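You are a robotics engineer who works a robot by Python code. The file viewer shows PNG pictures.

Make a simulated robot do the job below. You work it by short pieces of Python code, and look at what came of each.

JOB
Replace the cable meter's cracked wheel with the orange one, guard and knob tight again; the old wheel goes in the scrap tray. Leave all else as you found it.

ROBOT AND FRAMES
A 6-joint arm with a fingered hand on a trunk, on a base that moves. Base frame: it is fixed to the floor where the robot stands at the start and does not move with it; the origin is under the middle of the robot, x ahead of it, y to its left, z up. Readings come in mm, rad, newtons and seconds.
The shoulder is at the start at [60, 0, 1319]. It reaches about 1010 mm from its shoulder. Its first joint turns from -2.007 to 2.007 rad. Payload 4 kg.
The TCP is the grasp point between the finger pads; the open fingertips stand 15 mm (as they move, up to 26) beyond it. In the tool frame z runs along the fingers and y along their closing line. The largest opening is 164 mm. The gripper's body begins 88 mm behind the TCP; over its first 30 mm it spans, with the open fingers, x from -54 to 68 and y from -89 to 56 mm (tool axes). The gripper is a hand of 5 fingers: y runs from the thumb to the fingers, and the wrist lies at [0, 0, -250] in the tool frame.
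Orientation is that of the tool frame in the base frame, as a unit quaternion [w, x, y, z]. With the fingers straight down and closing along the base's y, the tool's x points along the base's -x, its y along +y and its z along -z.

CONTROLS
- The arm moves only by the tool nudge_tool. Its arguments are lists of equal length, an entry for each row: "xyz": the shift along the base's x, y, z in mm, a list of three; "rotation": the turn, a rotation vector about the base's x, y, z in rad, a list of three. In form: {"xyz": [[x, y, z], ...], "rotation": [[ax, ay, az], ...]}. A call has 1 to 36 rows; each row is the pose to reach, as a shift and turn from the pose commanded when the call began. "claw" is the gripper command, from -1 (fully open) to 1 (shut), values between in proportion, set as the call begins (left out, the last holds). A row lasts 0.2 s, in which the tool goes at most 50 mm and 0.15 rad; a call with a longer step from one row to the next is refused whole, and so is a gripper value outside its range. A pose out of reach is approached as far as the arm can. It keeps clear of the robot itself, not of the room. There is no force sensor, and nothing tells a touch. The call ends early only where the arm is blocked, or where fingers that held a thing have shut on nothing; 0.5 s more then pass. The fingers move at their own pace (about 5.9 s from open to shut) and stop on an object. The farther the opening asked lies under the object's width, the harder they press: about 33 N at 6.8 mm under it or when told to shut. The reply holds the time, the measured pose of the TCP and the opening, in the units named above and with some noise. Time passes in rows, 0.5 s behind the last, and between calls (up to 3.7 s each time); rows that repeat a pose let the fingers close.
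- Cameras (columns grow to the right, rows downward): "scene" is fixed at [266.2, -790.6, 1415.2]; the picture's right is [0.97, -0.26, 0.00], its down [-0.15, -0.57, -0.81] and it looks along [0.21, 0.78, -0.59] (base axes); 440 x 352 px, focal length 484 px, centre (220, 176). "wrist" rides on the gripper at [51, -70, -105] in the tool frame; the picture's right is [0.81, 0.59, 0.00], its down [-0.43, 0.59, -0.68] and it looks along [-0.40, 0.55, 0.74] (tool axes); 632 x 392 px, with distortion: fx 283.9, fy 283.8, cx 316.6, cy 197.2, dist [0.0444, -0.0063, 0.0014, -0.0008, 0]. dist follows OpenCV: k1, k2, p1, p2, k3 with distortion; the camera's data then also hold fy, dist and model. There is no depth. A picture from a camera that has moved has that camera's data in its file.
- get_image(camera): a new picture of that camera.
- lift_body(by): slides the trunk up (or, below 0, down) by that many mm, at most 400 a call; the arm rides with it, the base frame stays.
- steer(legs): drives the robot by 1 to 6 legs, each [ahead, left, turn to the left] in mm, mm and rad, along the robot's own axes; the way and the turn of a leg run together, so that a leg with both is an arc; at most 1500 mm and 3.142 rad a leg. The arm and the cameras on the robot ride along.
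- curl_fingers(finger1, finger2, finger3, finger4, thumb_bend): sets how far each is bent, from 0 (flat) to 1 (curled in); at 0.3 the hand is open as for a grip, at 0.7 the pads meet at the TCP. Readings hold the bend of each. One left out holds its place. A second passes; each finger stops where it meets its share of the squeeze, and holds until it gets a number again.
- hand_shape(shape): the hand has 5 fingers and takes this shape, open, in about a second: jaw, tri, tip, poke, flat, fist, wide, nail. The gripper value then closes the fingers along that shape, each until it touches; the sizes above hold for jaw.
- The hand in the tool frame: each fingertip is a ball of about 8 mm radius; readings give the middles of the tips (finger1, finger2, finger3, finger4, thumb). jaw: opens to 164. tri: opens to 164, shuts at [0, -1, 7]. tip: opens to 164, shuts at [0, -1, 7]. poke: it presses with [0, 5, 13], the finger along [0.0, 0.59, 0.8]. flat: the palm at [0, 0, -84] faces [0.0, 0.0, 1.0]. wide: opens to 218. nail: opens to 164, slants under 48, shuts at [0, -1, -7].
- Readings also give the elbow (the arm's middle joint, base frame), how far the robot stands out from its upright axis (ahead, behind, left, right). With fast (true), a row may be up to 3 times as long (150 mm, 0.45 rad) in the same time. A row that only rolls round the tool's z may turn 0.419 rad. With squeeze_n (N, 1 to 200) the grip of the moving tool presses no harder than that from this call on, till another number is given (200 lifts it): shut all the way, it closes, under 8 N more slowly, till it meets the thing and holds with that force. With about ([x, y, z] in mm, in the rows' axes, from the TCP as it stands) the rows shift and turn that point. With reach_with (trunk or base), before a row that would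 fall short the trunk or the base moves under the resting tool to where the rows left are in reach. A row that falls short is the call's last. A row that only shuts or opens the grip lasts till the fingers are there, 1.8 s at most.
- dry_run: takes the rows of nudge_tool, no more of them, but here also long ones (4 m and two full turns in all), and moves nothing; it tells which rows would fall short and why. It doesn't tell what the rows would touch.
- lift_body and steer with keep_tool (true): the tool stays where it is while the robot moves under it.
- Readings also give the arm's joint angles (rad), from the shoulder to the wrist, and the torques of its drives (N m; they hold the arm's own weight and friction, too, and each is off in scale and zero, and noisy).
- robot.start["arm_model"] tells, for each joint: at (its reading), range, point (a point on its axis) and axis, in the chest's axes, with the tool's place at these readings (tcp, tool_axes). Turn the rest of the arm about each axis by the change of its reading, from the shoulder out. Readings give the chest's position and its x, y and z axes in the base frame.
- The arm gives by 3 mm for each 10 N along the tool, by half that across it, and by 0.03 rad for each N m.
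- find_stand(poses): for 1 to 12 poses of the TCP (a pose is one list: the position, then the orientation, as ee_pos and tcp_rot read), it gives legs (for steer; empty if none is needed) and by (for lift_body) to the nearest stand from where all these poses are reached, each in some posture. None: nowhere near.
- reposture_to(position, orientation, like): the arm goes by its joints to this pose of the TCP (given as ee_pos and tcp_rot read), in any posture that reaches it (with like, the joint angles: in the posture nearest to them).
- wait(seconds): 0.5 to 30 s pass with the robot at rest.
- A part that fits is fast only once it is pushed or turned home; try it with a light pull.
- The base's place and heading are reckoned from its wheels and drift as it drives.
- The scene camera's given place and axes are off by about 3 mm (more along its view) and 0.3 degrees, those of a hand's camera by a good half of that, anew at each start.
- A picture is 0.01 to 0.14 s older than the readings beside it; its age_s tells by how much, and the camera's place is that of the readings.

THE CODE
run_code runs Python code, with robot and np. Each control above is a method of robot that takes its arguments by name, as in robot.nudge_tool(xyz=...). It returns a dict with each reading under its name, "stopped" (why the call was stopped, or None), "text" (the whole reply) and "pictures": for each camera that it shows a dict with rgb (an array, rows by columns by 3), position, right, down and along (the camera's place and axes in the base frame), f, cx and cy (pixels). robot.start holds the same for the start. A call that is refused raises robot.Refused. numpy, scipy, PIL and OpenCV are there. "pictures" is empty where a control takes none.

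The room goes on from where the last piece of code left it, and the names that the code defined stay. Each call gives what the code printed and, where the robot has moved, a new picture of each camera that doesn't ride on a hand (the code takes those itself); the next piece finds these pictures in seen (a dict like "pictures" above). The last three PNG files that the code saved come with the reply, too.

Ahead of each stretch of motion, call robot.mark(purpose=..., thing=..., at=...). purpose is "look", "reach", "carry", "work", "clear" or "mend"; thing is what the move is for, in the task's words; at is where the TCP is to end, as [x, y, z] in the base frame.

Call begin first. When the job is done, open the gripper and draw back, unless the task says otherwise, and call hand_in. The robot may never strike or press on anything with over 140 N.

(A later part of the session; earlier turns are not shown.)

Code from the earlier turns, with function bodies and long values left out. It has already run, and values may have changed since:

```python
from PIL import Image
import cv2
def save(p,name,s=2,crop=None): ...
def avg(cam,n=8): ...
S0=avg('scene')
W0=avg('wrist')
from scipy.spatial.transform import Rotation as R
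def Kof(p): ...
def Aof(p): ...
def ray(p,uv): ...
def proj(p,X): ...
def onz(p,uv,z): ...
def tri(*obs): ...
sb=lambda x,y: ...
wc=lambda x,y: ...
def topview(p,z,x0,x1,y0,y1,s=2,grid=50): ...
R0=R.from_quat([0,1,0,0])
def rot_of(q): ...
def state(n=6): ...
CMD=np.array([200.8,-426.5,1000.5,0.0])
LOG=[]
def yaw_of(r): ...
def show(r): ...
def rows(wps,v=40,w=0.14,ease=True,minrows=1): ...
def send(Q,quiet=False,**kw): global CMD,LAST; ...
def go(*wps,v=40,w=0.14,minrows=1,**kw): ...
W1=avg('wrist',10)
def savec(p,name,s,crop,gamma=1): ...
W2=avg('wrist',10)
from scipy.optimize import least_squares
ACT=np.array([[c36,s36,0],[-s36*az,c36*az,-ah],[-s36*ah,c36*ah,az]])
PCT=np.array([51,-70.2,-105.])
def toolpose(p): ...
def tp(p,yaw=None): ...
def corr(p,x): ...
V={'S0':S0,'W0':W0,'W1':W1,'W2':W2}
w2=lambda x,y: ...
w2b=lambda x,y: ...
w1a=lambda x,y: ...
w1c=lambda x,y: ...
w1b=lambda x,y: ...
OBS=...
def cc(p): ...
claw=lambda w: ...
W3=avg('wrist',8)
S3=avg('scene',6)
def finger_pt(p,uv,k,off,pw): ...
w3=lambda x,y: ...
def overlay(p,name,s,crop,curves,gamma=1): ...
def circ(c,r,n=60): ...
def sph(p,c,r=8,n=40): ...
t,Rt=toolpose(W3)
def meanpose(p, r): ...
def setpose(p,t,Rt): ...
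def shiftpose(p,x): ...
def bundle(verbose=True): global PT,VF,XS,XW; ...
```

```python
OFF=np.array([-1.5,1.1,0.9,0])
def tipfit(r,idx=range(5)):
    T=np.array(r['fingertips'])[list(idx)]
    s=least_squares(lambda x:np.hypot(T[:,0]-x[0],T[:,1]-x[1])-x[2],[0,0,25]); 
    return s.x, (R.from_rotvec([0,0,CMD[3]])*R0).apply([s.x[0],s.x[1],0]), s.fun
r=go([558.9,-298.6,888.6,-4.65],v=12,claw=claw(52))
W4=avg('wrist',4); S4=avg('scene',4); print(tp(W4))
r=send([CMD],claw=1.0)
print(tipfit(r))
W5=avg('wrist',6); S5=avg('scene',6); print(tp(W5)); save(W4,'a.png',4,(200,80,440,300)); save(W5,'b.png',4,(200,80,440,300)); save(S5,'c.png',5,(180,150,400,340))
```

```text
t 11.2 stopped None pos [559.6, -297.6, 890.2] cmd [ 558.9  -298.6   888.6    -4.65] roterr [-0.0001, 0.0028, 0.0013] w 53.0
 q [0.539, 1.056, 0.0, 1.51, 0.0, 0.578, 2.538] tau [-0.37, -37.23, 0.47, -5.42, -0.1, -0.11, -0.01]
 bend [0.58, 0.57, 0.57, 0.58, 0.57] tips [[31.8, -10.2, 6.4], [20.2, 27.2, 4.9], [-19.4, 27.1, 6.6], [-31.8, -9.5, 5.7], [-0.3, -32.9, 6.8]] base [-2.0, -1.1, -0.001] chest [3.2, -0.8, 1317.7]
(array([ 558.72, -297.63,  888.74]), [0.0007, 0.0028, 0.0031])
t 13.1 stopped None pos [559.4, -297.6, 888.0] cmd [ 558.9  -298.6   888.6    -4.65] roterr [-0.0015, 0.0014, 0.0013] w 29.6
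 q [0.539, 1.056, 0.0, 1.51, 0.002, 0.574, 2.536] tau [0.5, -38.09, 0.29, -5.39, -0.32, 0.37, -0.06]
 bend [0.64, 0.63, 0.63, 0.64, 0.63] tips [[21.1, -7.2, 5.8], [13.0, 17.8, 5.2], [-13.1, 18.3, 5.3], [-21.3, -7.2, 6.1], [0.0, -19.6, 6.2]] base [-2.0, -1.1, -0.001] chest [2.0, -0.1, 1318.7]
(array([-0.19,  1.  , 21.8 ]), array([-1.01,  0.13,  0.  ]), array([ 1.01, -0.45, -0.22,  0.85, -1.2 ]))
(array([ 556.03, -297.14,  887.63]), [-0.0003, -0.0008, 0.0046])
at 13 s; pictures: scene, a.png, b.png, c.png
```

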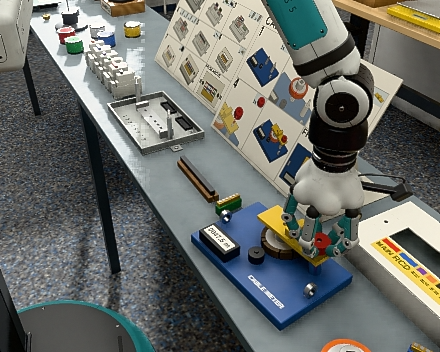

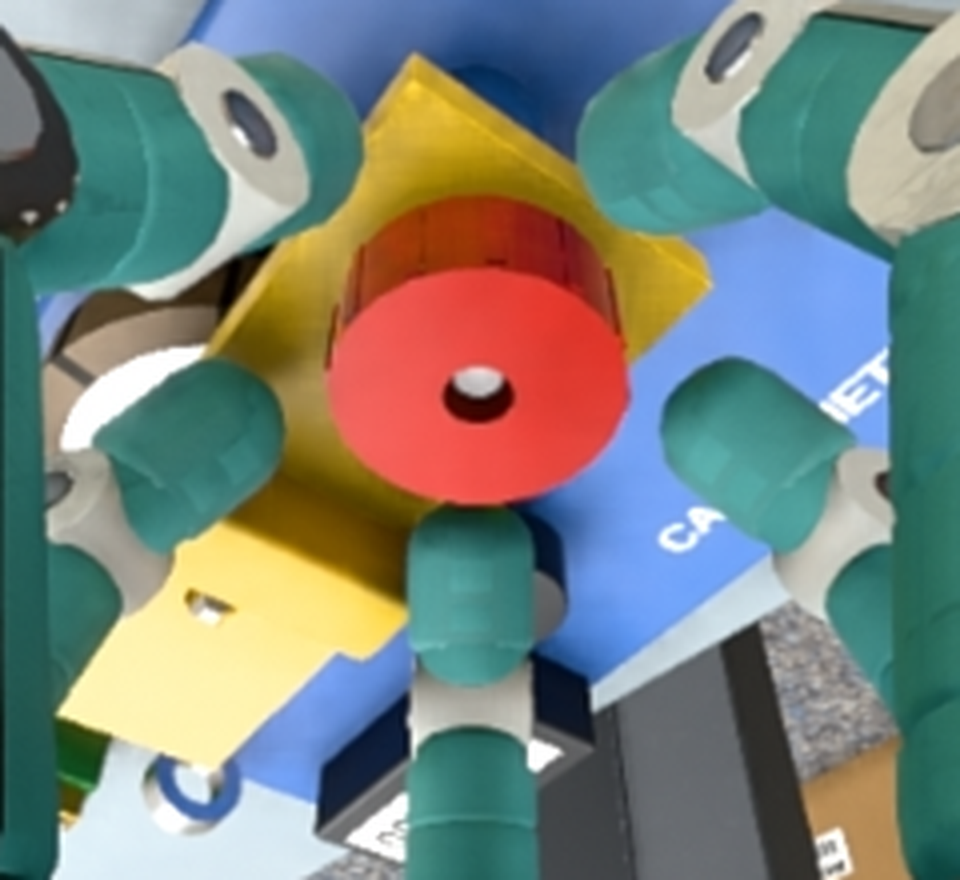

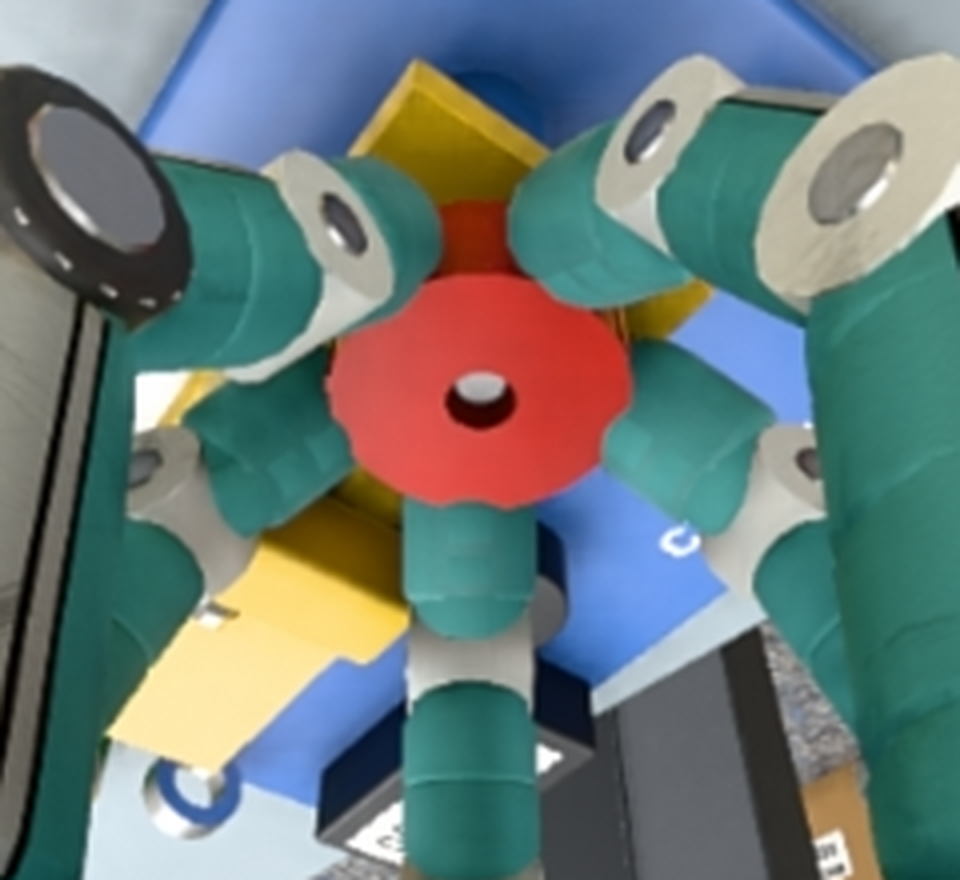

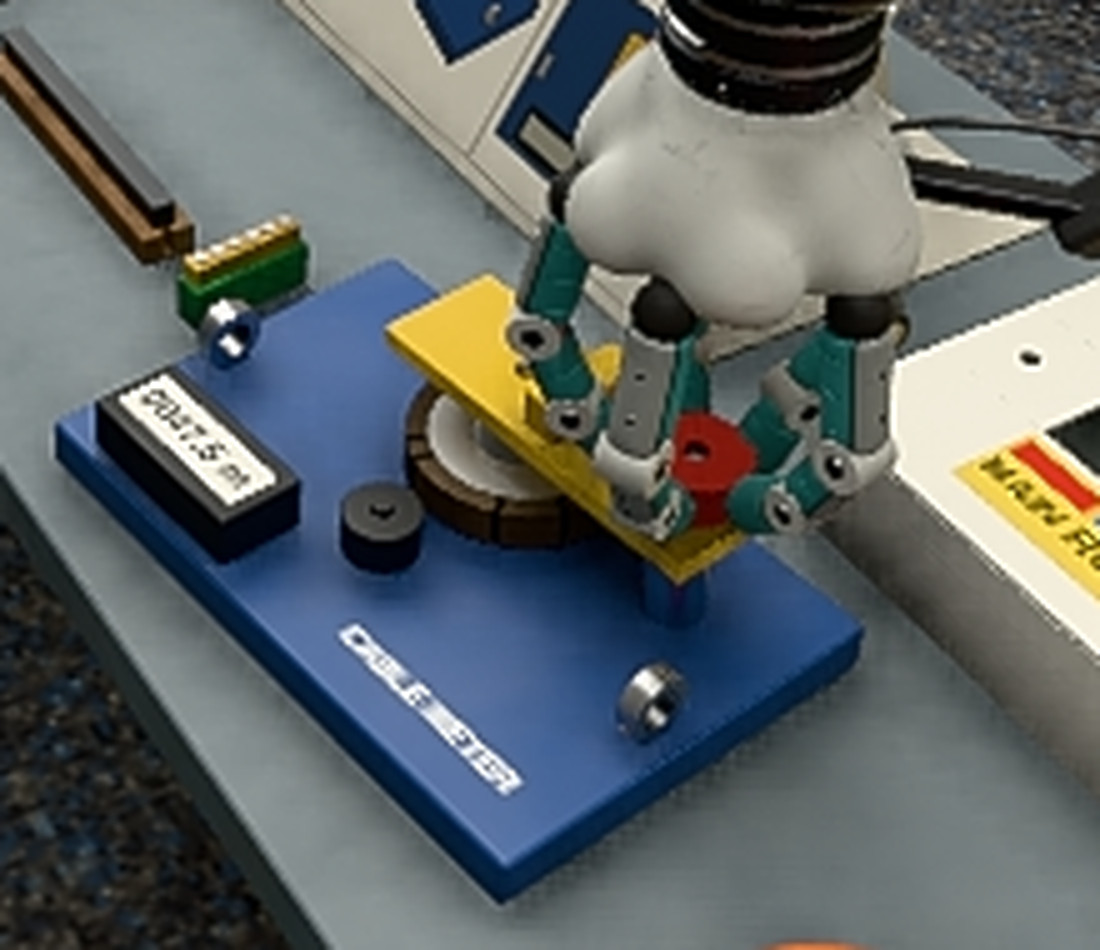

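```python
robot.mark(purpose='work',thing='knob',at=[557,-297,892])
r=go([558.7,-298.4,889.0,-3.65],w=0.2)
print(tipfit(r))
W6=avg('wrist',6); S6=avg('scene',6); print(tp(W6)); save(W6,'b.png',4,(200,80,440,300)); save(S6,'c.png',5,(180,150,400,340))
```

```text
t 14.7 stopped None pos [558.5, -296.5, 888.9] cmd [ 558.7  -298.4   889.     -3.65] roterr [0.0029, 0.0034, -0.0009] w 30.1
 q [0.539, 1.058, 0.0, 1.508, 0.002, 0.579, 1.539] tau [1.29, -38.29, 0.43, -6.68, -0.83, 0.03, 0.01]
 bend [0.64, 0.64, 0.64, 0.64, 0.63] tips [[20.5, -6.6, 5.5], [13.0, 17.8, 5.2], [-14.3, 17.2, 5.2], [-19.9, -5.8, 6.5], [0.0, -19.6, 6.2]] base [-2.0, -1.1, -0.001] chest [1.8, 0.4, 1318.7]
(array([ 0.21,  1.32, 21.28]), array([-0.46, -1.26,  0.  ]), array([ 0.5 , -0.42,  0.23,  0.05, -0.36]))
(array([ 556.45, -297.97,  887.08]), [0.003, 0.005, -0.0002])
at 15 s; pictures: scene, b.png, c.png
```

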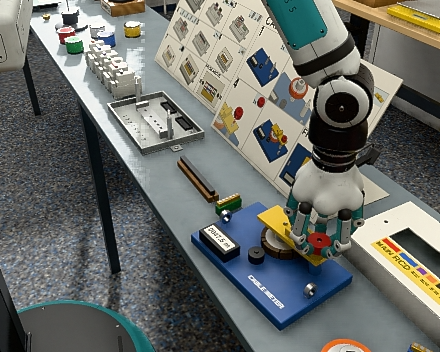

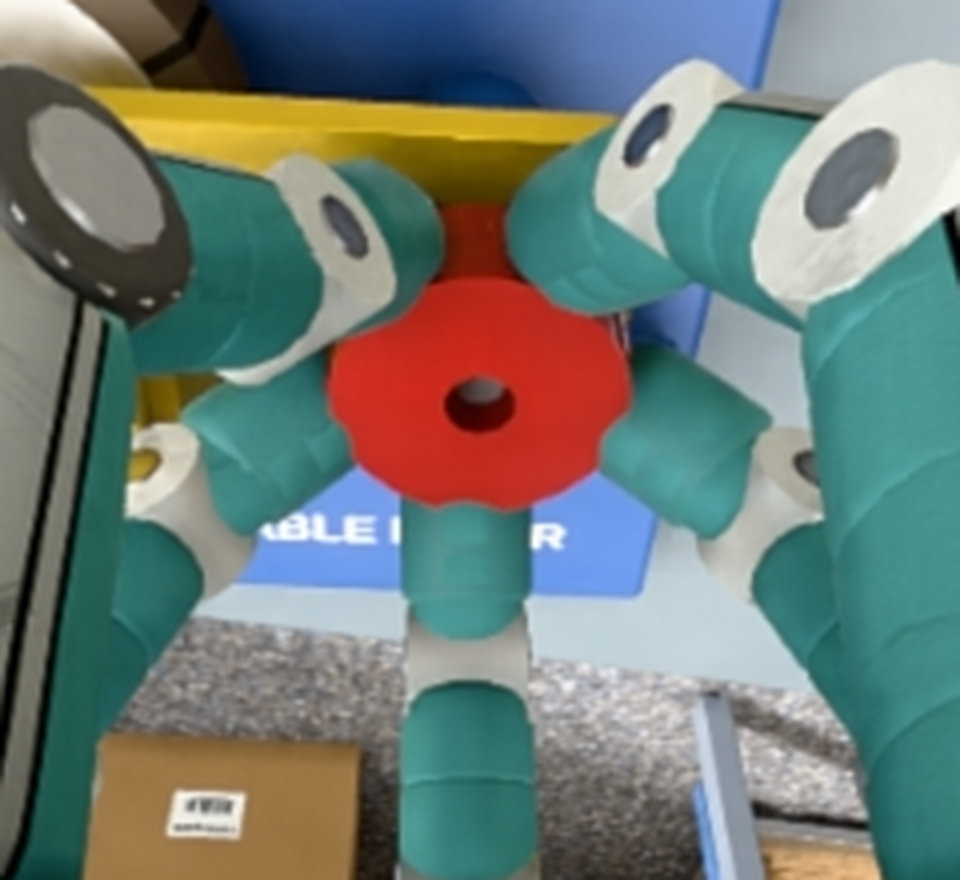

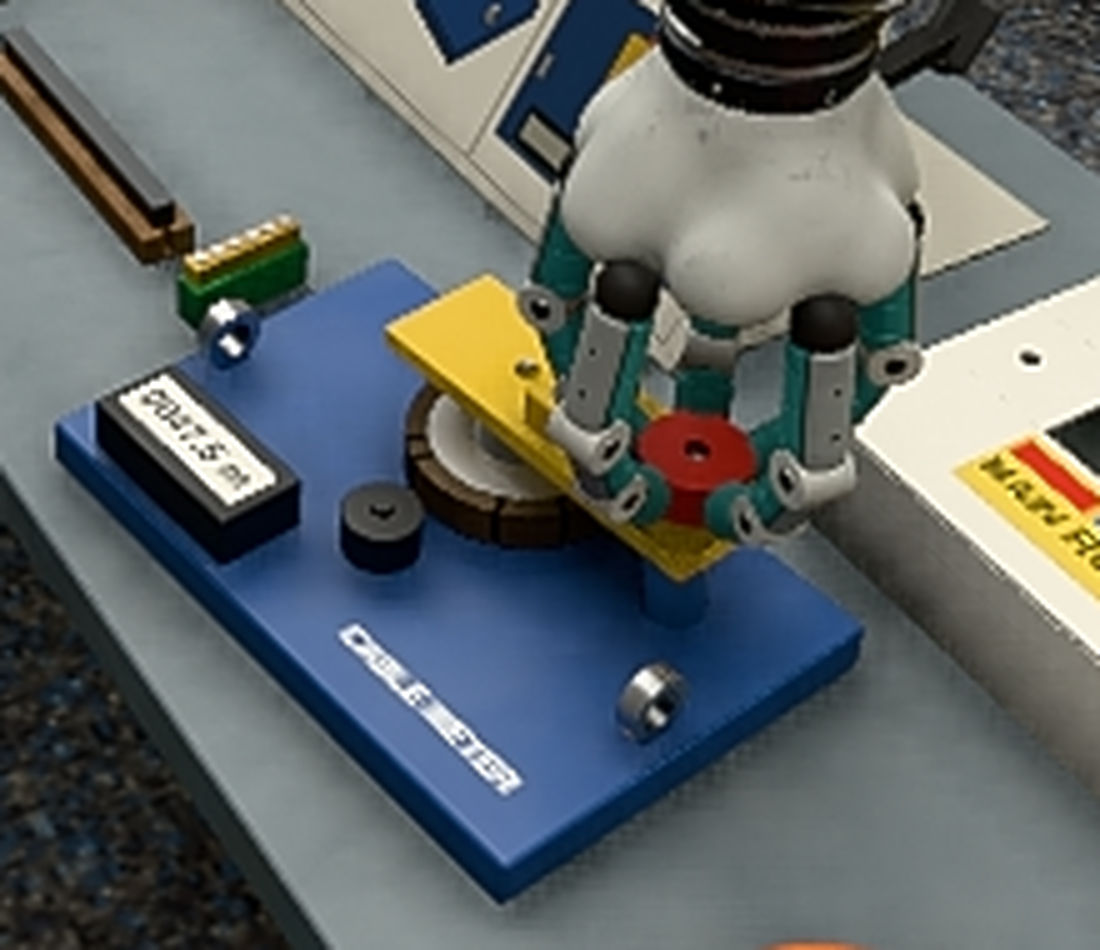

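```python
def roll(to,w=0.35,**kw):
    try: return go(to,w=w,**kw)
    except robot.Refused as e:
        print(e); return go(to,**kw)
r=roll([558.6,-298.5,892.0,0.80])
print(tipfit(r))
W7=avg('wrist',6); S7=avg('scene',6); print(tp(W7)); save(W7,'b.png',4,(200,80,440,300)); save(S7,'c.png',5,(180,150,400,340))
```

```text
t 17.9 stopped None pos [559.9, -297.5, 889.8] cmd [ 558.6 -298.5  892.     0.8] roterr [-0.0011, -0.0026, 0.0037] w 30.1
 q [0.541, 1.051, 0.0, 1.517, 0.0, 0.571, -2.916] tau [0.16, -43.0, 0.61, -5.56, -0.14, 1.25, -0.07]
 bend [0.64, 0.64, 0.64, 0.64, 0.63] tips [[20.3, -7.0, 5.2], [13.0, 17.8, 5.2], [-14.3, 17.2, 5.2], [-19.9, -5.8, 6.5], [0.0, -19.6, 6.2]] base [-1.9, -1.1, -0.001] chest [3.6, -1.1, 1317.4]
(array([ 0.2 ,  1.32, 21.27]), array([-1.09,  0.78,  0.  ]), array([ 0.48, -0.41,  0.23,  0.05, -0.35]))
(array([ 556.76, -298.8 ,  888.65]), [-0.0004, -0.0009, 0.0036])
at 18 s; pictures: scene, b.png, c.png
```

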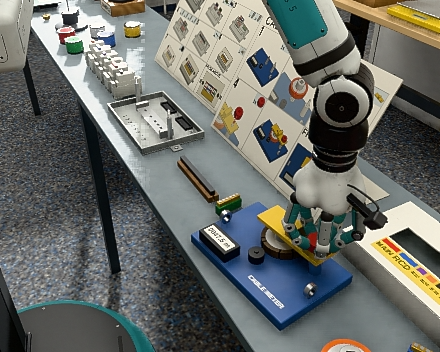

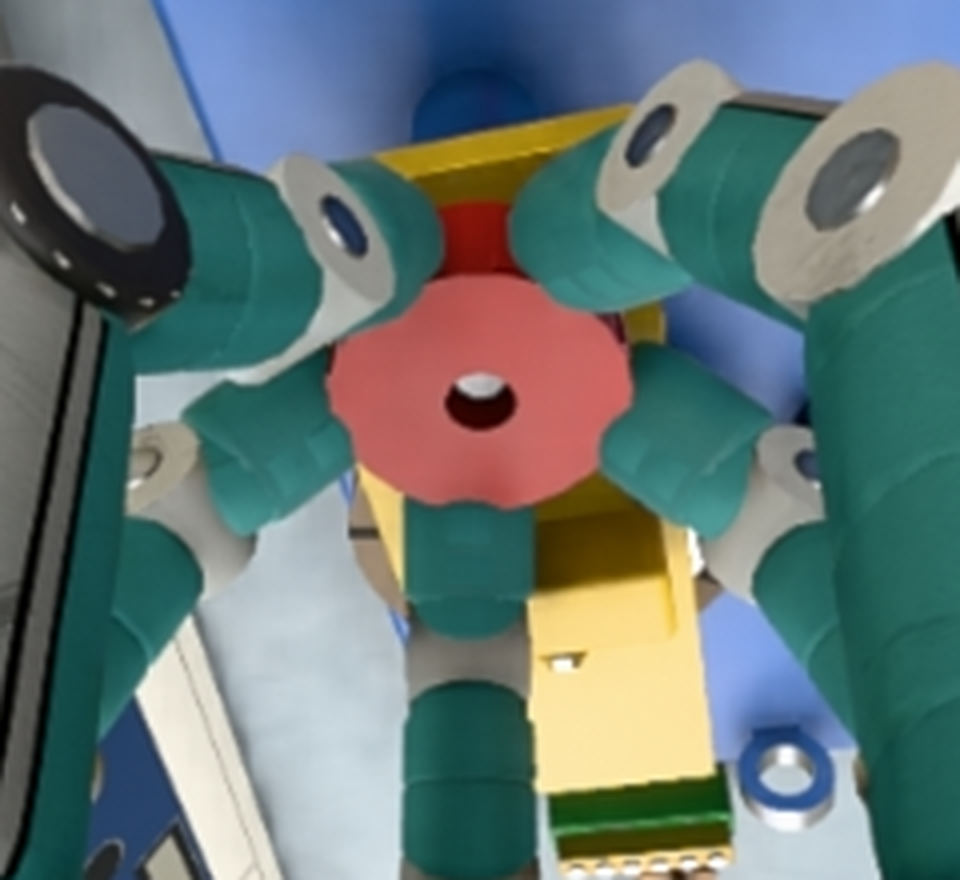

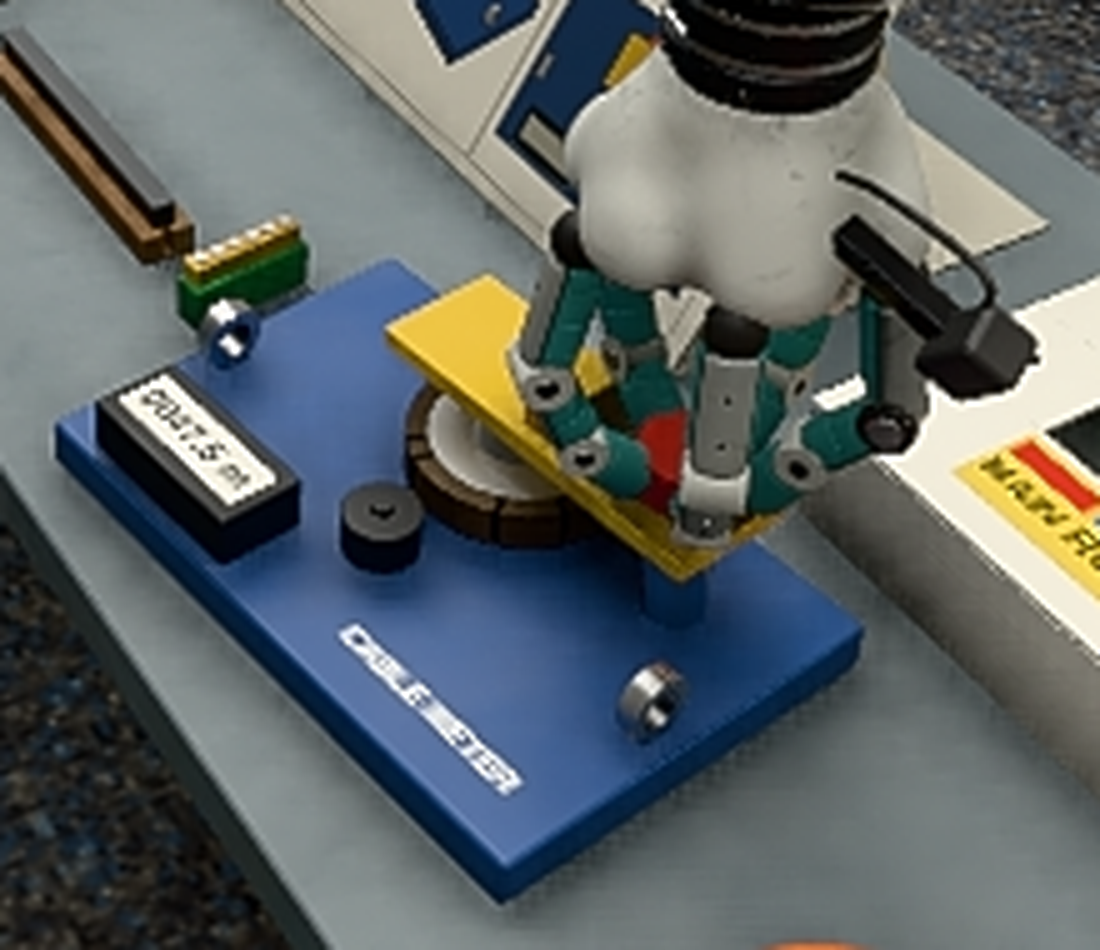

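```python
KX,KY=558.6,-298.5
def windback(yaw,z,lift=5,op=41):
    n=int(np.ceil(abs(yaw-CMD[3])/0.39))+1; k=np.ones(n); k[0]=k[-1]=.5; t=np.cumsum(k)/k.sum()
    Q=CMD+np.outer(t,np.array([KX,KY,z,yaw])-CMD); Q[:,2]+=lift*np.sin(np.pi*t)**.7
    try: return send(np.vstack([CMD,Q]),claw=claw(op))
    except robot.Refused as e:
        print(e); return send(np.vstack([CMD,Q]),claw=claw(op),fast=True)
def stroke(yaw,z,w=0.37,**kw):
    n=int(np.ceil(abs(yaw-CMD[3])/w))+1; k=np.ones(n); k[0]=k[-1]=.5; t=np.cumsum(k)/k.sum()
    Q=CMD+np.outer(t,np.array([KX,KY,z,yaw])-CMD)
    return send(np.vstack([CMD,Q]),claw=1.0,**kw)
r=windback(-5.0,889.8,lift=3)
W8=avg('wrist',6); print(tp(W8)); save(W8,'a.png',4,(200,80,440,300))
```

```text
t 22.6 stopped None pos [557.8, -297.9, 891.5] cmd [ 558.6 -298.5  889.8   -5. ] roterr [0.0028, -0.0004, -0.0018] w 41.2
 q [0.541, 1.051, 0.0, 1.513, 0.003, 0.576, 2.887] tau [-0.58, -36.0, 0.46, -5.82, -0.23, 0.09, -0.09]
 bend [0.61, 0.6, 0.6, 0.6, 0.6] tips [[26.1, -7.8, 6.4], [16.8, 22.5, 6.0], [-16.3, 23.2, 6.4], [-26.8, -9.4, 5.7], [-0.7, -27.7, 6.4]] base [-2.0, -1.1, -0.001] chest [1.7, -0.7, 1319.8]
(array([ 556.77, -297.29,  889.72]), [0.0004, -0.0002, -0.0029])
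at 23 s; pictures: scene, a.png
```

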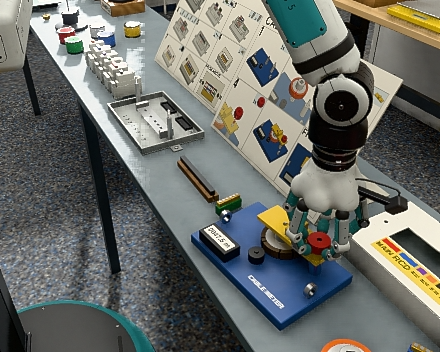

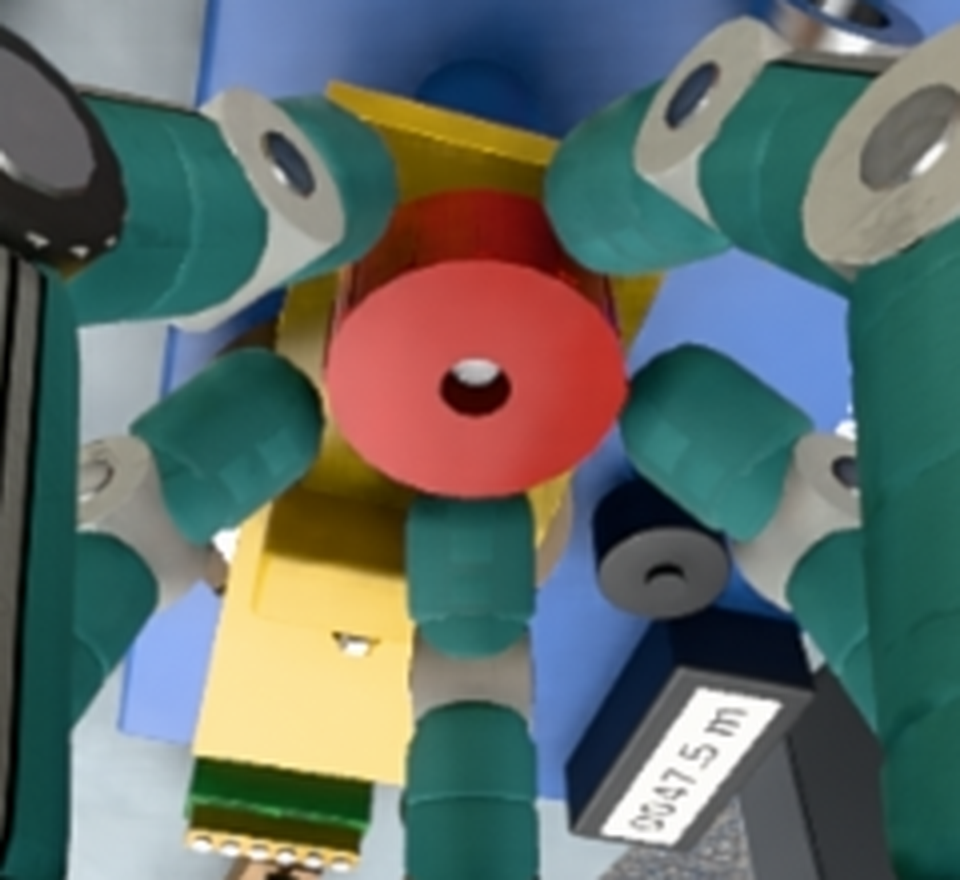

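```python
r=stroke(0.82,893.0)
W9=avg('wrist',6); S9=avg('scene',6); print(tp(W9)); save(W9,'b.png',4,(200,80,440,300)); save(S9,'c.png',5,(180,150,400,340))
def strip(ps,name,crop=(302,162,338,196),s=8):
    Image.fromarray(np.hstack([np.array(Image.fromarray(p['rgb']).crop(crop).resize(((crop[2]-crop[0])*s,(crop[3]-crop[1])*s),Image.LANCZOS)) for p in ps])).save(name)
strip([W5,W6,W7,W9],'a.png')
```

```text
t 27.4 stopped None pos [557.8, -298.4, 891.6] cmd [ 558.6  -298.5   893.      0.82] roterr [0.0055, 0.0024, 0.0008] w 31.2
 q [0.543, 1.049, 0.0, 1.513, 0.007, 0.581, -2.941] tau [-1.04, -43.46, 0.57, -7.2, 0.33, 0.15, -0.06]
 bend [0.64, 0.63, 0.64, 0.64, 0.63] tips [[20.5, -5.8, 6.2], [13.5, 18.3, 6.8], [-13.0, 18.2, 6.2], [-19.6, -7.5, 4.4], [-0.1, -21.2, 4.5]] base [-2.0, -1.1, -0.001] chest [3.8, -1.2, 1318.5]
(array([ 556.72, -298.71,  889.49]), [0.0032, 0.0012, 0.0014])
at 27 s; pictures: scene, b.png, c.png, a.png
```

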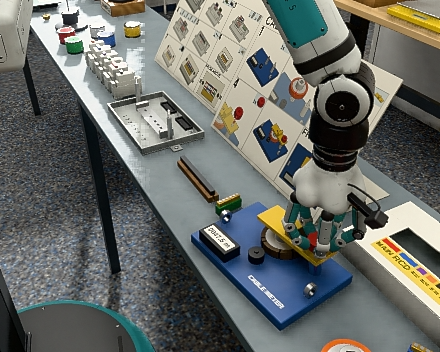

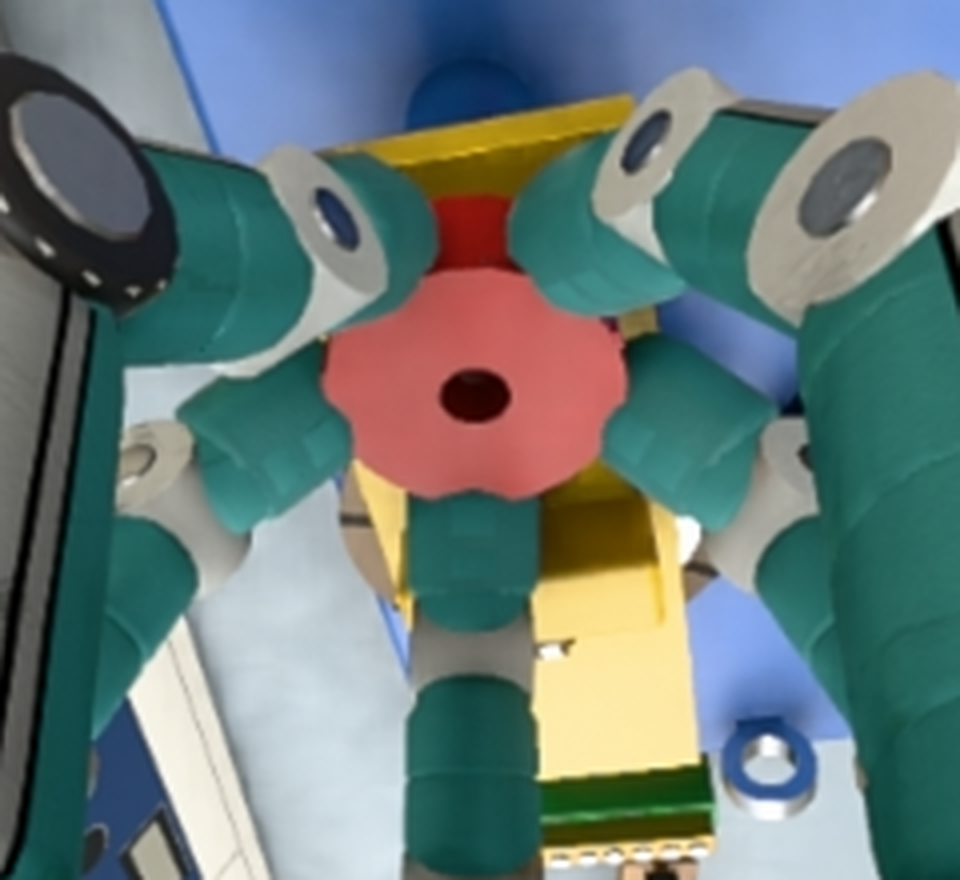

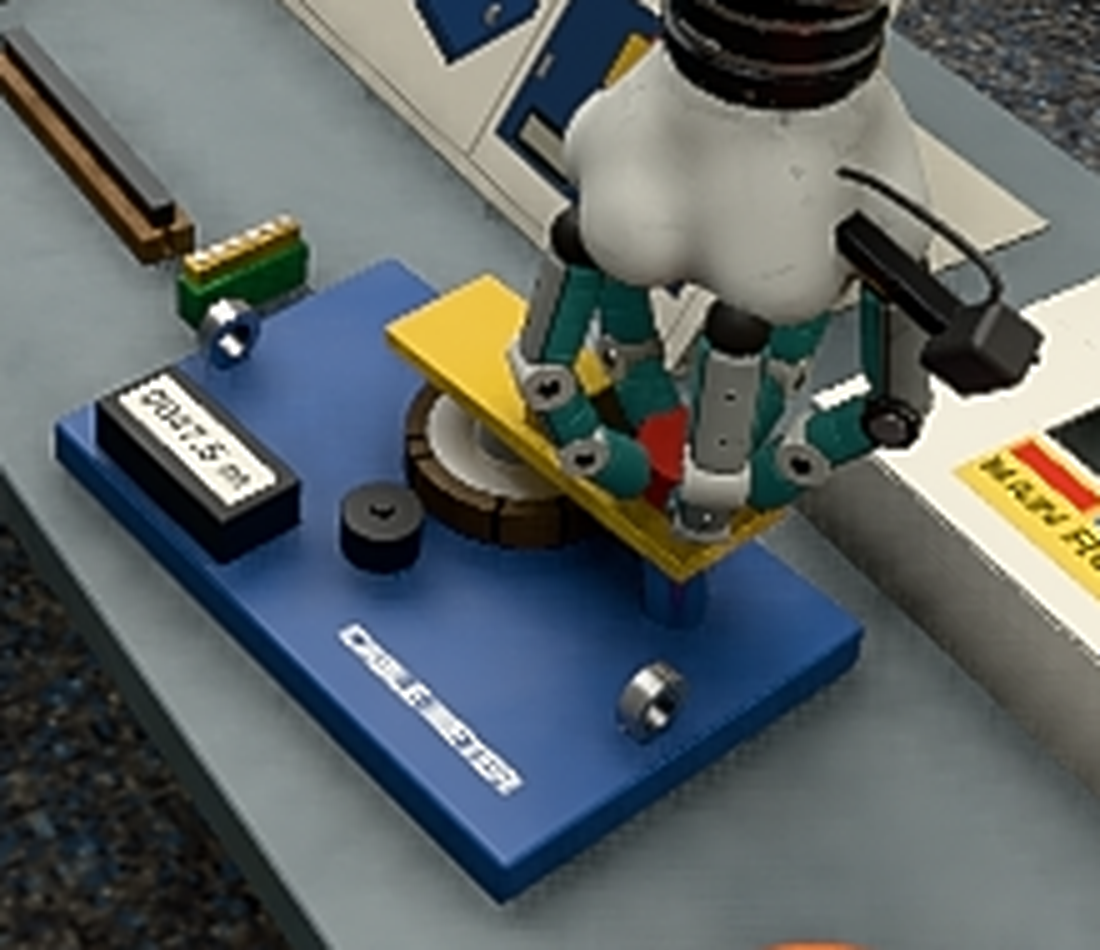

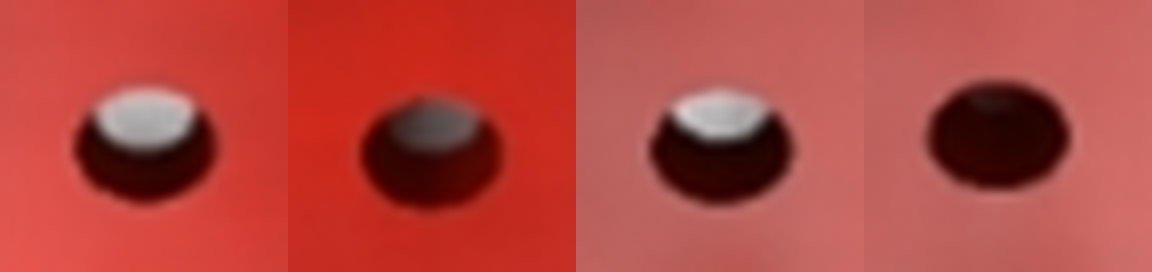

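```python
r=windback(-5.0,890.8,lift=3)
W10=avg('wrist',4)
r=stroke(0.82,893.6)
W11=avg('wrist',6); S11=avg('scene',6); print(tp(W11)); save(W11,'b.png',4,(200,80,440,300)); save(S11,'c.png',5,(180,150,400,340))
```

```text
t 32.1 stopped None pos [557.9, -297.8, 891.0] cmd [ 558.6 -298.5  890.8   -5. ] roterr [0.0044, 0.0008, -0.0034] w 41.2
 q [0.541, 1.052, 0.0, 1.51, 0.005, 0.581, 2.887] tau [-0.3, -36.09, 0.5, -6.1, -0.09, 0.1, -0.03]
 bend [0.6, 0.6, 0.6, 0.6, 0.6] tips [[26.7, -8.5, 5.8], [17.3, 23.1, 6.8], [-17.9, 22.3, 6.3], [-26.6, -8.8, 5.3], [0.0, -28.5, 6.0]] base [-2.0, -1.1, -0.001] chest [2.4, -1.5, 1317.7]
t 36.9 stopped None pos [557.7, -298.1, 891.4] cmd [ 558.6  -298.5   893.6     0.82] roterr [0.0002, 0.0045, 0.0008] w 30.8
 q [0.541, 1.047, 0.0, 1.517, -0.002, 0.576, -2.93] tau [0.13, -47.1, 0.43, -8.79, -0.34, -0.18, 0.03]
 bend [0.64, 0.64, 0.63, 0.64, 0.62] tips [[20.7, -6.9, 5.1], [12.5, 18.5, 5.8], [-13.6, 18.5, 5.8], [-20.1, -5.6, 5.7], [0.3, -21.7, 5.5]] base [-2.0, -1.1, -0.001] chest [3.8, -1.9, 1317.1]
(array([ 557.16, -297.42,  891.5 ]), [-0.0014, 0.0013, 0.0032])
at 37 s; pictures: scene, b.png, c.png
```

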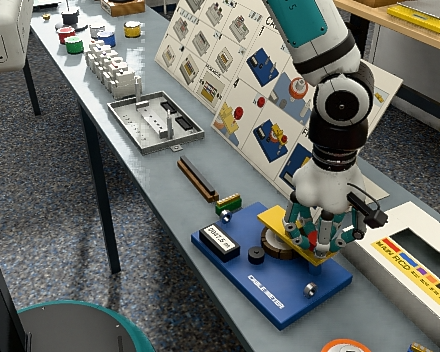

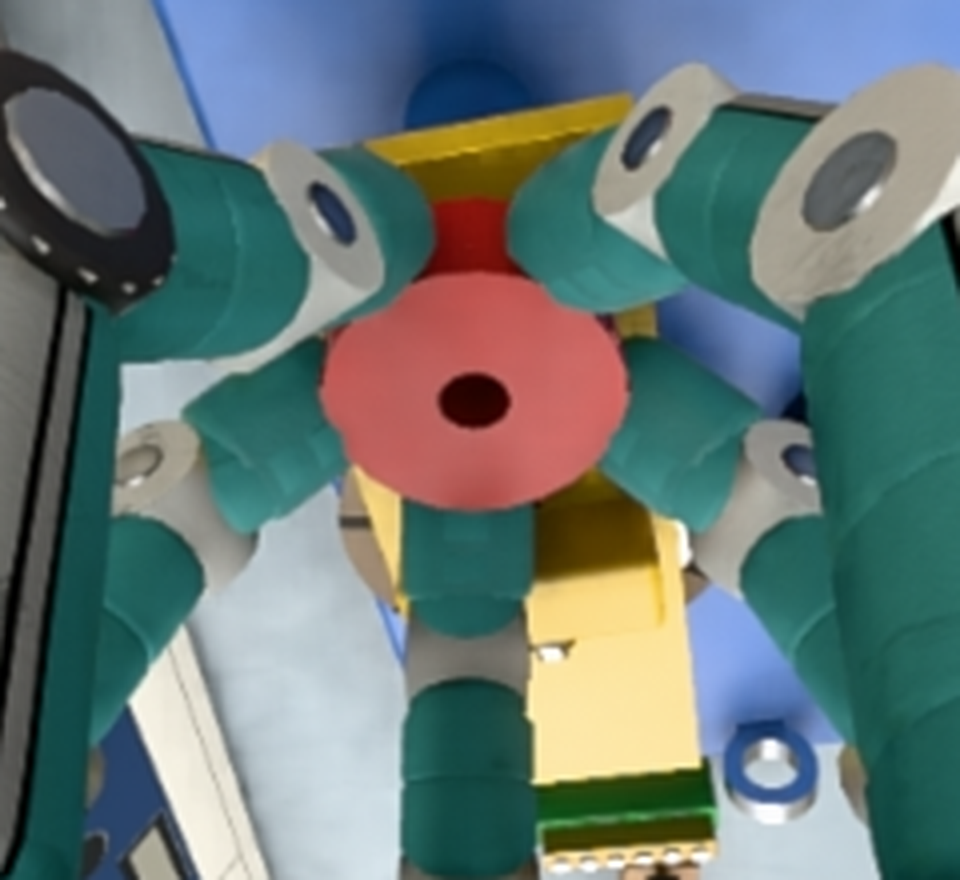

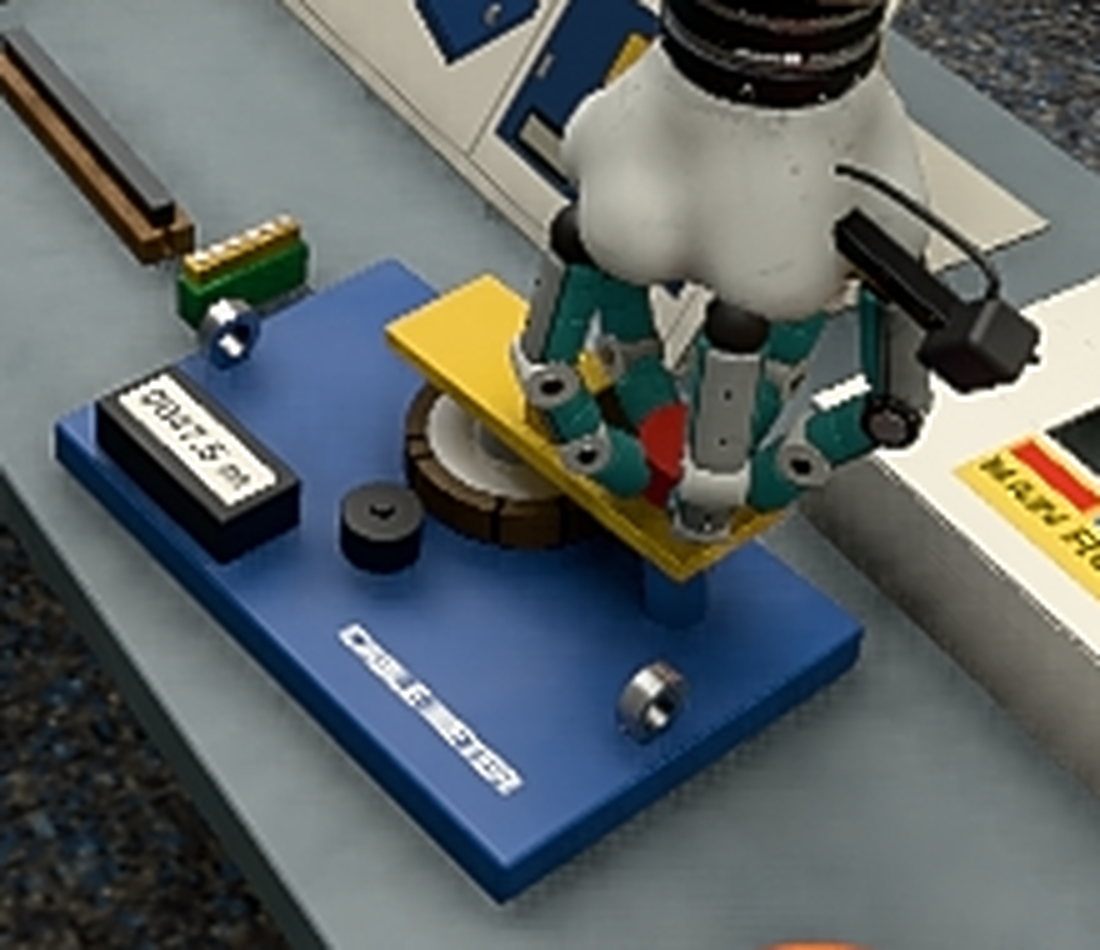

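```python
r=windback(-5.0,892.0,lift=2)
W12=avg('wrist',4)
r=stroke(0.82,893.8)
W13=avg('wrist',6); S13=avg('scene',6); print(tp(W13)); save(W13,'b.png',4,(200,80,440,300)); 
strip([W8,W10,W12],'a.png',(275,90,365,215),4)
```

```text
t 41.5 stopped None pos [560.0, -297.6, 893.1] cmd [ 558.6 -298.5  892.    -5. ] roterr [0.0044, 0.0008, 0.001] w 41.1
 q [0.541, 1.047, 0.0, 1.511, 0.007, 0.585, 2.883] tau [-0.59, -35.85, 0.36, -5.94, -0.24, 0.04, -0.08]
 bend [0.6, 0.6, 0.6, 0.6, 0.6] tips [[27.0, -8.1, 5.0], [15.5, 23.4, 5.7], [-16.9, 23.4, 6.9], [-27.5, -9.6, 6.3], [0.5, -28.0, 5.6]] base [-2.0, -1.1, -0.001] chest [2.8, -0.7, 1317.5]
t 46.2 stopped None pos [559.6, -297.8, 892.8] cmd [ 558.6  -298.5   893.8     0.82] roterr [-0.001, -0.0026, 0.0053] w 31.1
 q [0.539, 1.044, 0.0, 1.52, 0.0, 0.574, -2.936] tau [0.43, -37.78, 0.42, -4.76, -0.32, 0.65, -0.05]
 bend [0.64, 0.64, 0.64, 0.64, 0.63] tips [[21.2, -8.0, 4.5], [12.7, 18.0, 5.2], [-12.5, 17.1, 6.5], [-20.7, -5.9, 5.2], [0.2, -21.0, 4.8]] base [-2.0, -1.1, -0.001] chest [5.0, -0.8, 1318.6]
(array([ 556.42, -296.77,  893.08]), [-0.0014, 0.0001, 0.0062])
at 46 s; pictures: scene, b.png, a.png
```

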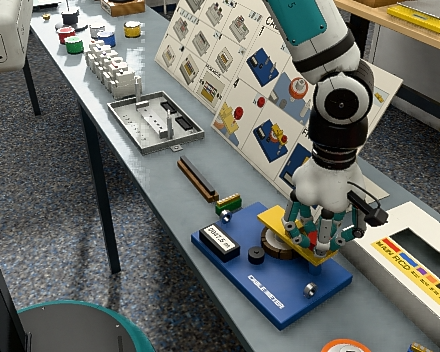

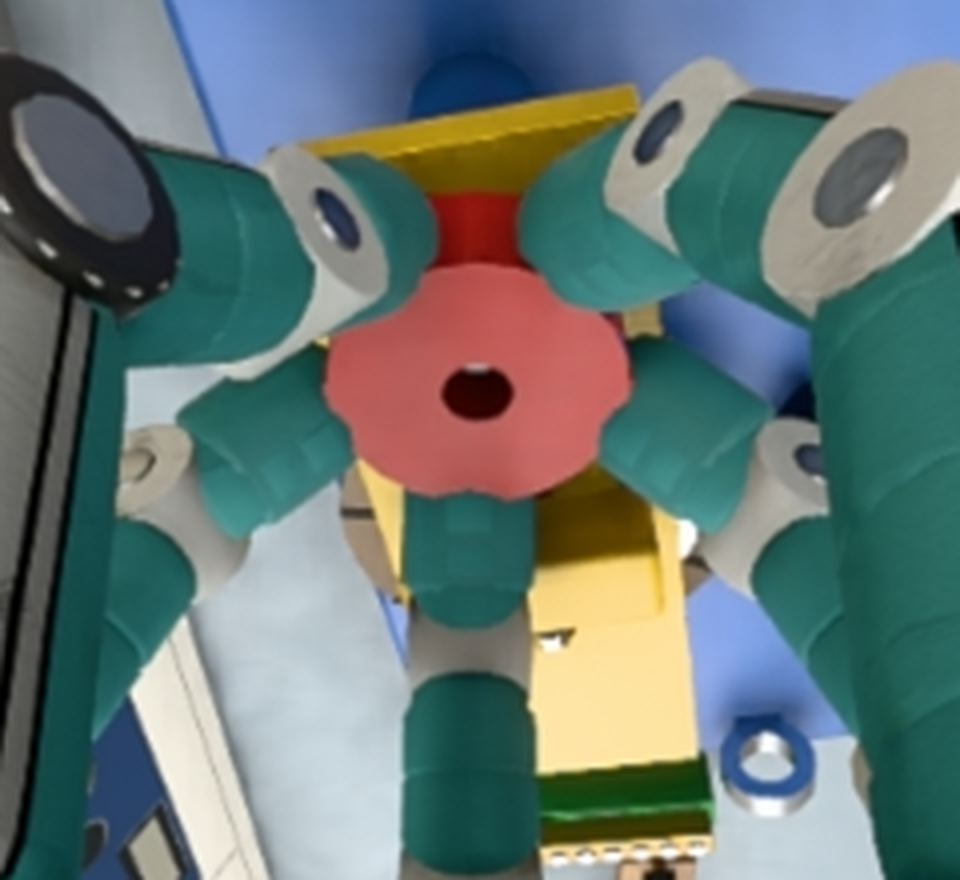

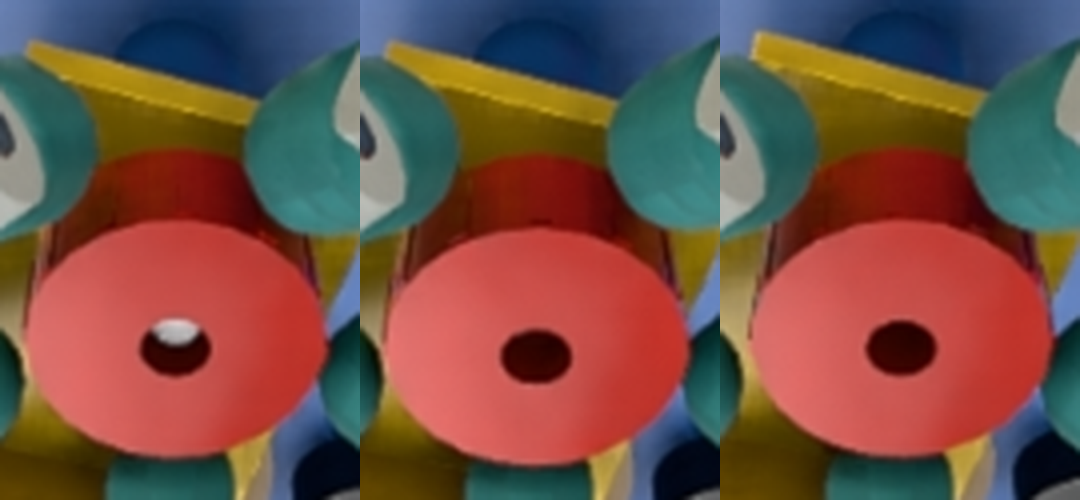

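```python
r=go([KX,KY,896.0,0.82],minrows=2)
W14=avg('wrist',6); print(tp(W14)); strip([W13,W14],'a.png',(275,90,365,215),5)
```

```text
t 46.7 stopped None pos [559.5, -297.7, 893.0] cmd [ 558.6  -298.5   896.      0.82] roterr [0.0, 0.0, 0.0053] w 31.1
 q [0.539, 1.042, 0.0, 1.524, 0.002, 0.574, -2.937] tau [0.6, -40.82, 0.51, -5.43, -0.47, 0.99, -0.09]
 bend [0.64, 0.64, 0.64, 0.64, 0.63] tips [[21.2, -8.0, 4.5], [12.7, 18.0, 5.2], [-12.5, 17.1, 6.5], [-19.8, -7.0, 5.2], [0.2, -21.0, 4.8]] base [-2.0, -1.1, -0.001] chest [5.4, -1.0, 1318.5]
(array([ 556.29, -296.72,  893.23]), [-0.0009, 0.0004, 0.0063])
at 47 s; pictures: scene, a.png
```

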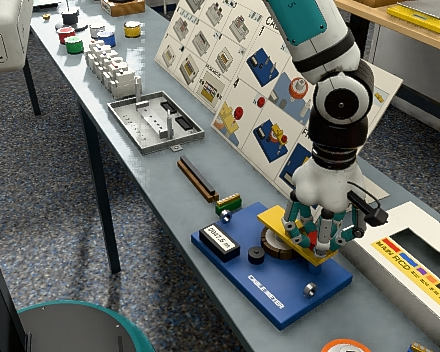

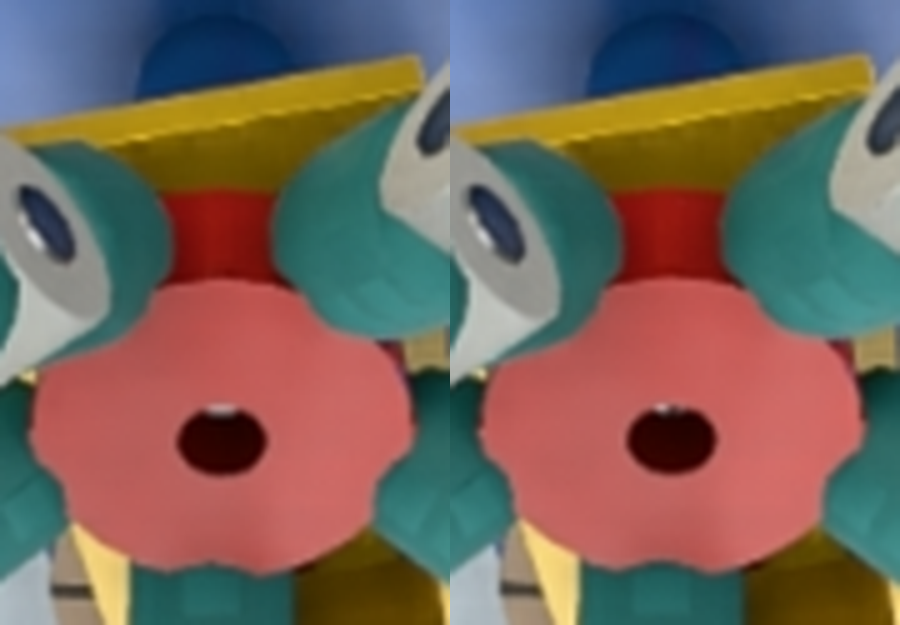

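```python
TURN=5.45+3*5.82
def unscrew():
    global TURN
    z=888.6+TURN*1.25/2/np.pi
    windback(-5.0,z,lift=0); Wa=avg('wrist',3)
    r=stroke(0.82,z+1.16+2.4); TURN+=5.82
    Wb=avg('wrist',4); print(tp(Wb),TURN/2/np.pi); return Wa,Wb
Wa,W15=unscrew(); strip([W14,W15],'a.png',(275,90,365,215),5)
```

```text
t 51.4 stopped None pos [559.2, -298.1, 893.5] cmd [ 558.6  -298.5   893.16   -5.  ] roterr [0.0016, 0.0012, -0.0062] w 41.8
 q [0.541, 1.044, 0.0, 1.518, 0.005, 0.579, 2.89] tau [-0.46, -37.13, 0.53, -5.66, -0.14, -0.14, -0.06]
 bend [0.6, 0.6, 0.6, 0.6, 0.6] tips [[27.1, -9.2, 6.6], [17.0, 23.5, 5.5], [-15.5, 22.3, 5.6], [-26.7, -9.3, 6.3], [0.7, -27.9, 5.8]] base [-2.0, -1.1, -0.001] chest [2.5, -0.9, 1317.6]
t 56.3 stopped None pos [558.1, -298.0, 898.6] cmd [ 558.6  -298.5   896.72    0.82] roterr [-0.0018, -0.0008, 0.0053] w 32.3
 q [0.539, 1.035, 0.0, 1.52, -0.002, 0.585, -2.934] tau [-0.7, -35.41, 0.66, -5.72, -0.26, 0.08, -0.01]
 bend [0.64, 0.64, 0.64, 0.65, 0.62] tips [[21.7, -5.9, 5.9], [12.4, 18.2, 5.6], [-12.1, 17.7, 5.1], [-19.3, -5.8, 4.8], [0.7, -21.8, 4.8]] base [-2.0, -1.1, -0.001] chest [2.4, -0.9, 1317.6]
(array([ 556.52, -297.17,  898.46]), [-0.0008, 0.0021, 0.0039]) 4.572521515030153
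at 56 s; pictures: scene, a.png
```

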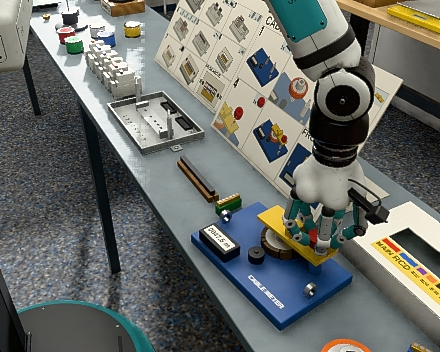

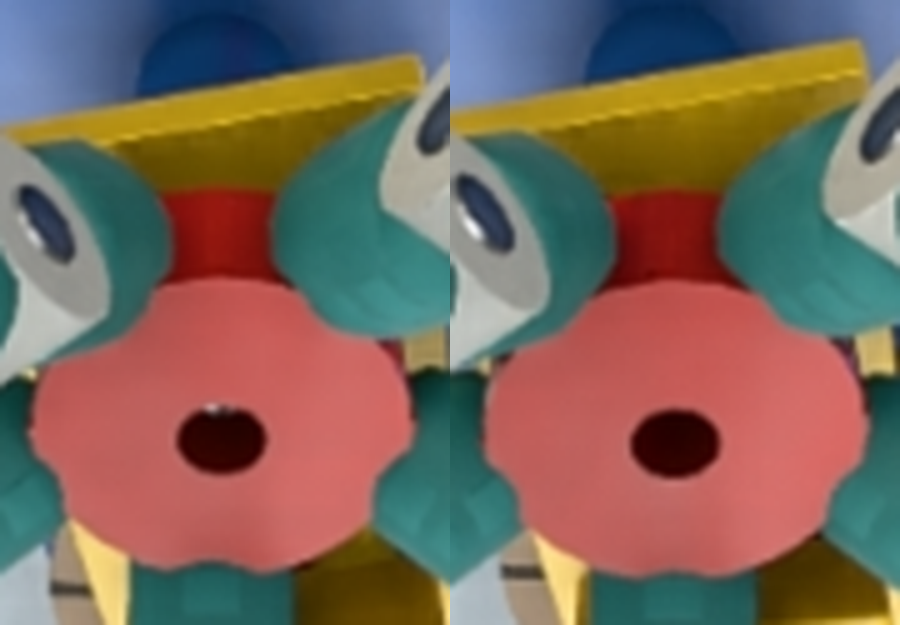

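```python
Sc=cc(S0)
for n,a,z in [('cover bot',(1115,430),803),('cover bot',(1330,635),803),('sheet corner',(948,245),803),('edge',(0,370),803),('edge',(530,1134),803)]: print(n,onz(Sc,sb(*a),z))
for z in (850,860,870): print('cover top',onz(Sc,sb(1135,277),z))
for z in (1000,1030,1060): print('sheet top',onz(Sc,(403,79),z))
Wc=cc(VF['W1'])
for a in [(305,345),(850,455)]: print('tray bot',onz(Wc,w1b(*a),803))
for z in (833,838,843): print([onz(Wc,w1b(*a),z) for a in [(290,450),(880,575),(668,868),(170,782)]])
Image.fromarray(np.hstack([topview(Sc,803,380,760,-560,-240,2),topview(Wc,803,380,760,-800,-300,2)])).save('a.png')
```

```text
cover bot [ 626.78 -253.19  803.  ]
cover bot [ 645.22 -328.39  803.  ]
sheet corner [ 614.84 -177.77  803.  ]
edge [ 359.14 -158.51  803.  ]
edge [ 420.57 -406.27  803.  ]
cover top [ 627.5  -247.77  850.  ]
cover top [ 621.09 -257.4   860.  ]
cover top [ 614.69 -267.04  870.  ]
sheet top [ 851.98  -17.39 1000.  ]
sheet top [ 809.53  -73.46 1030.  ]
sheet top [ 767.09 -129.54 1060.  ]
tray bot [ 514.35 -638.24  803.  ]
tray bot [ 652.25 -599.69  803.  ]
[array([ 515.36, -642.01,  833.  ]), array([ 662. , -605.7,  833. ]), array([ 698.83, -751.06,  833.  ]), array([ 553.51, -786.92,  833.  ])]
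[array([ 512.99, -636.49,  838.  ]), array([ 657.21, -600.78,  838.  ]), array([ 693.43, -743.74,  838.  ]), array([ 550.51, -779.01,  838.  ])]
[array([ 510.63, -630.98,  843.  ]), array([ 652.42, -595.86,  843.  ]), array([ 688.04, -736.42,  843.  ]), array([ 547.51, -771.1 ,  843.  ])]
at 56 s; pictures: a.png
```

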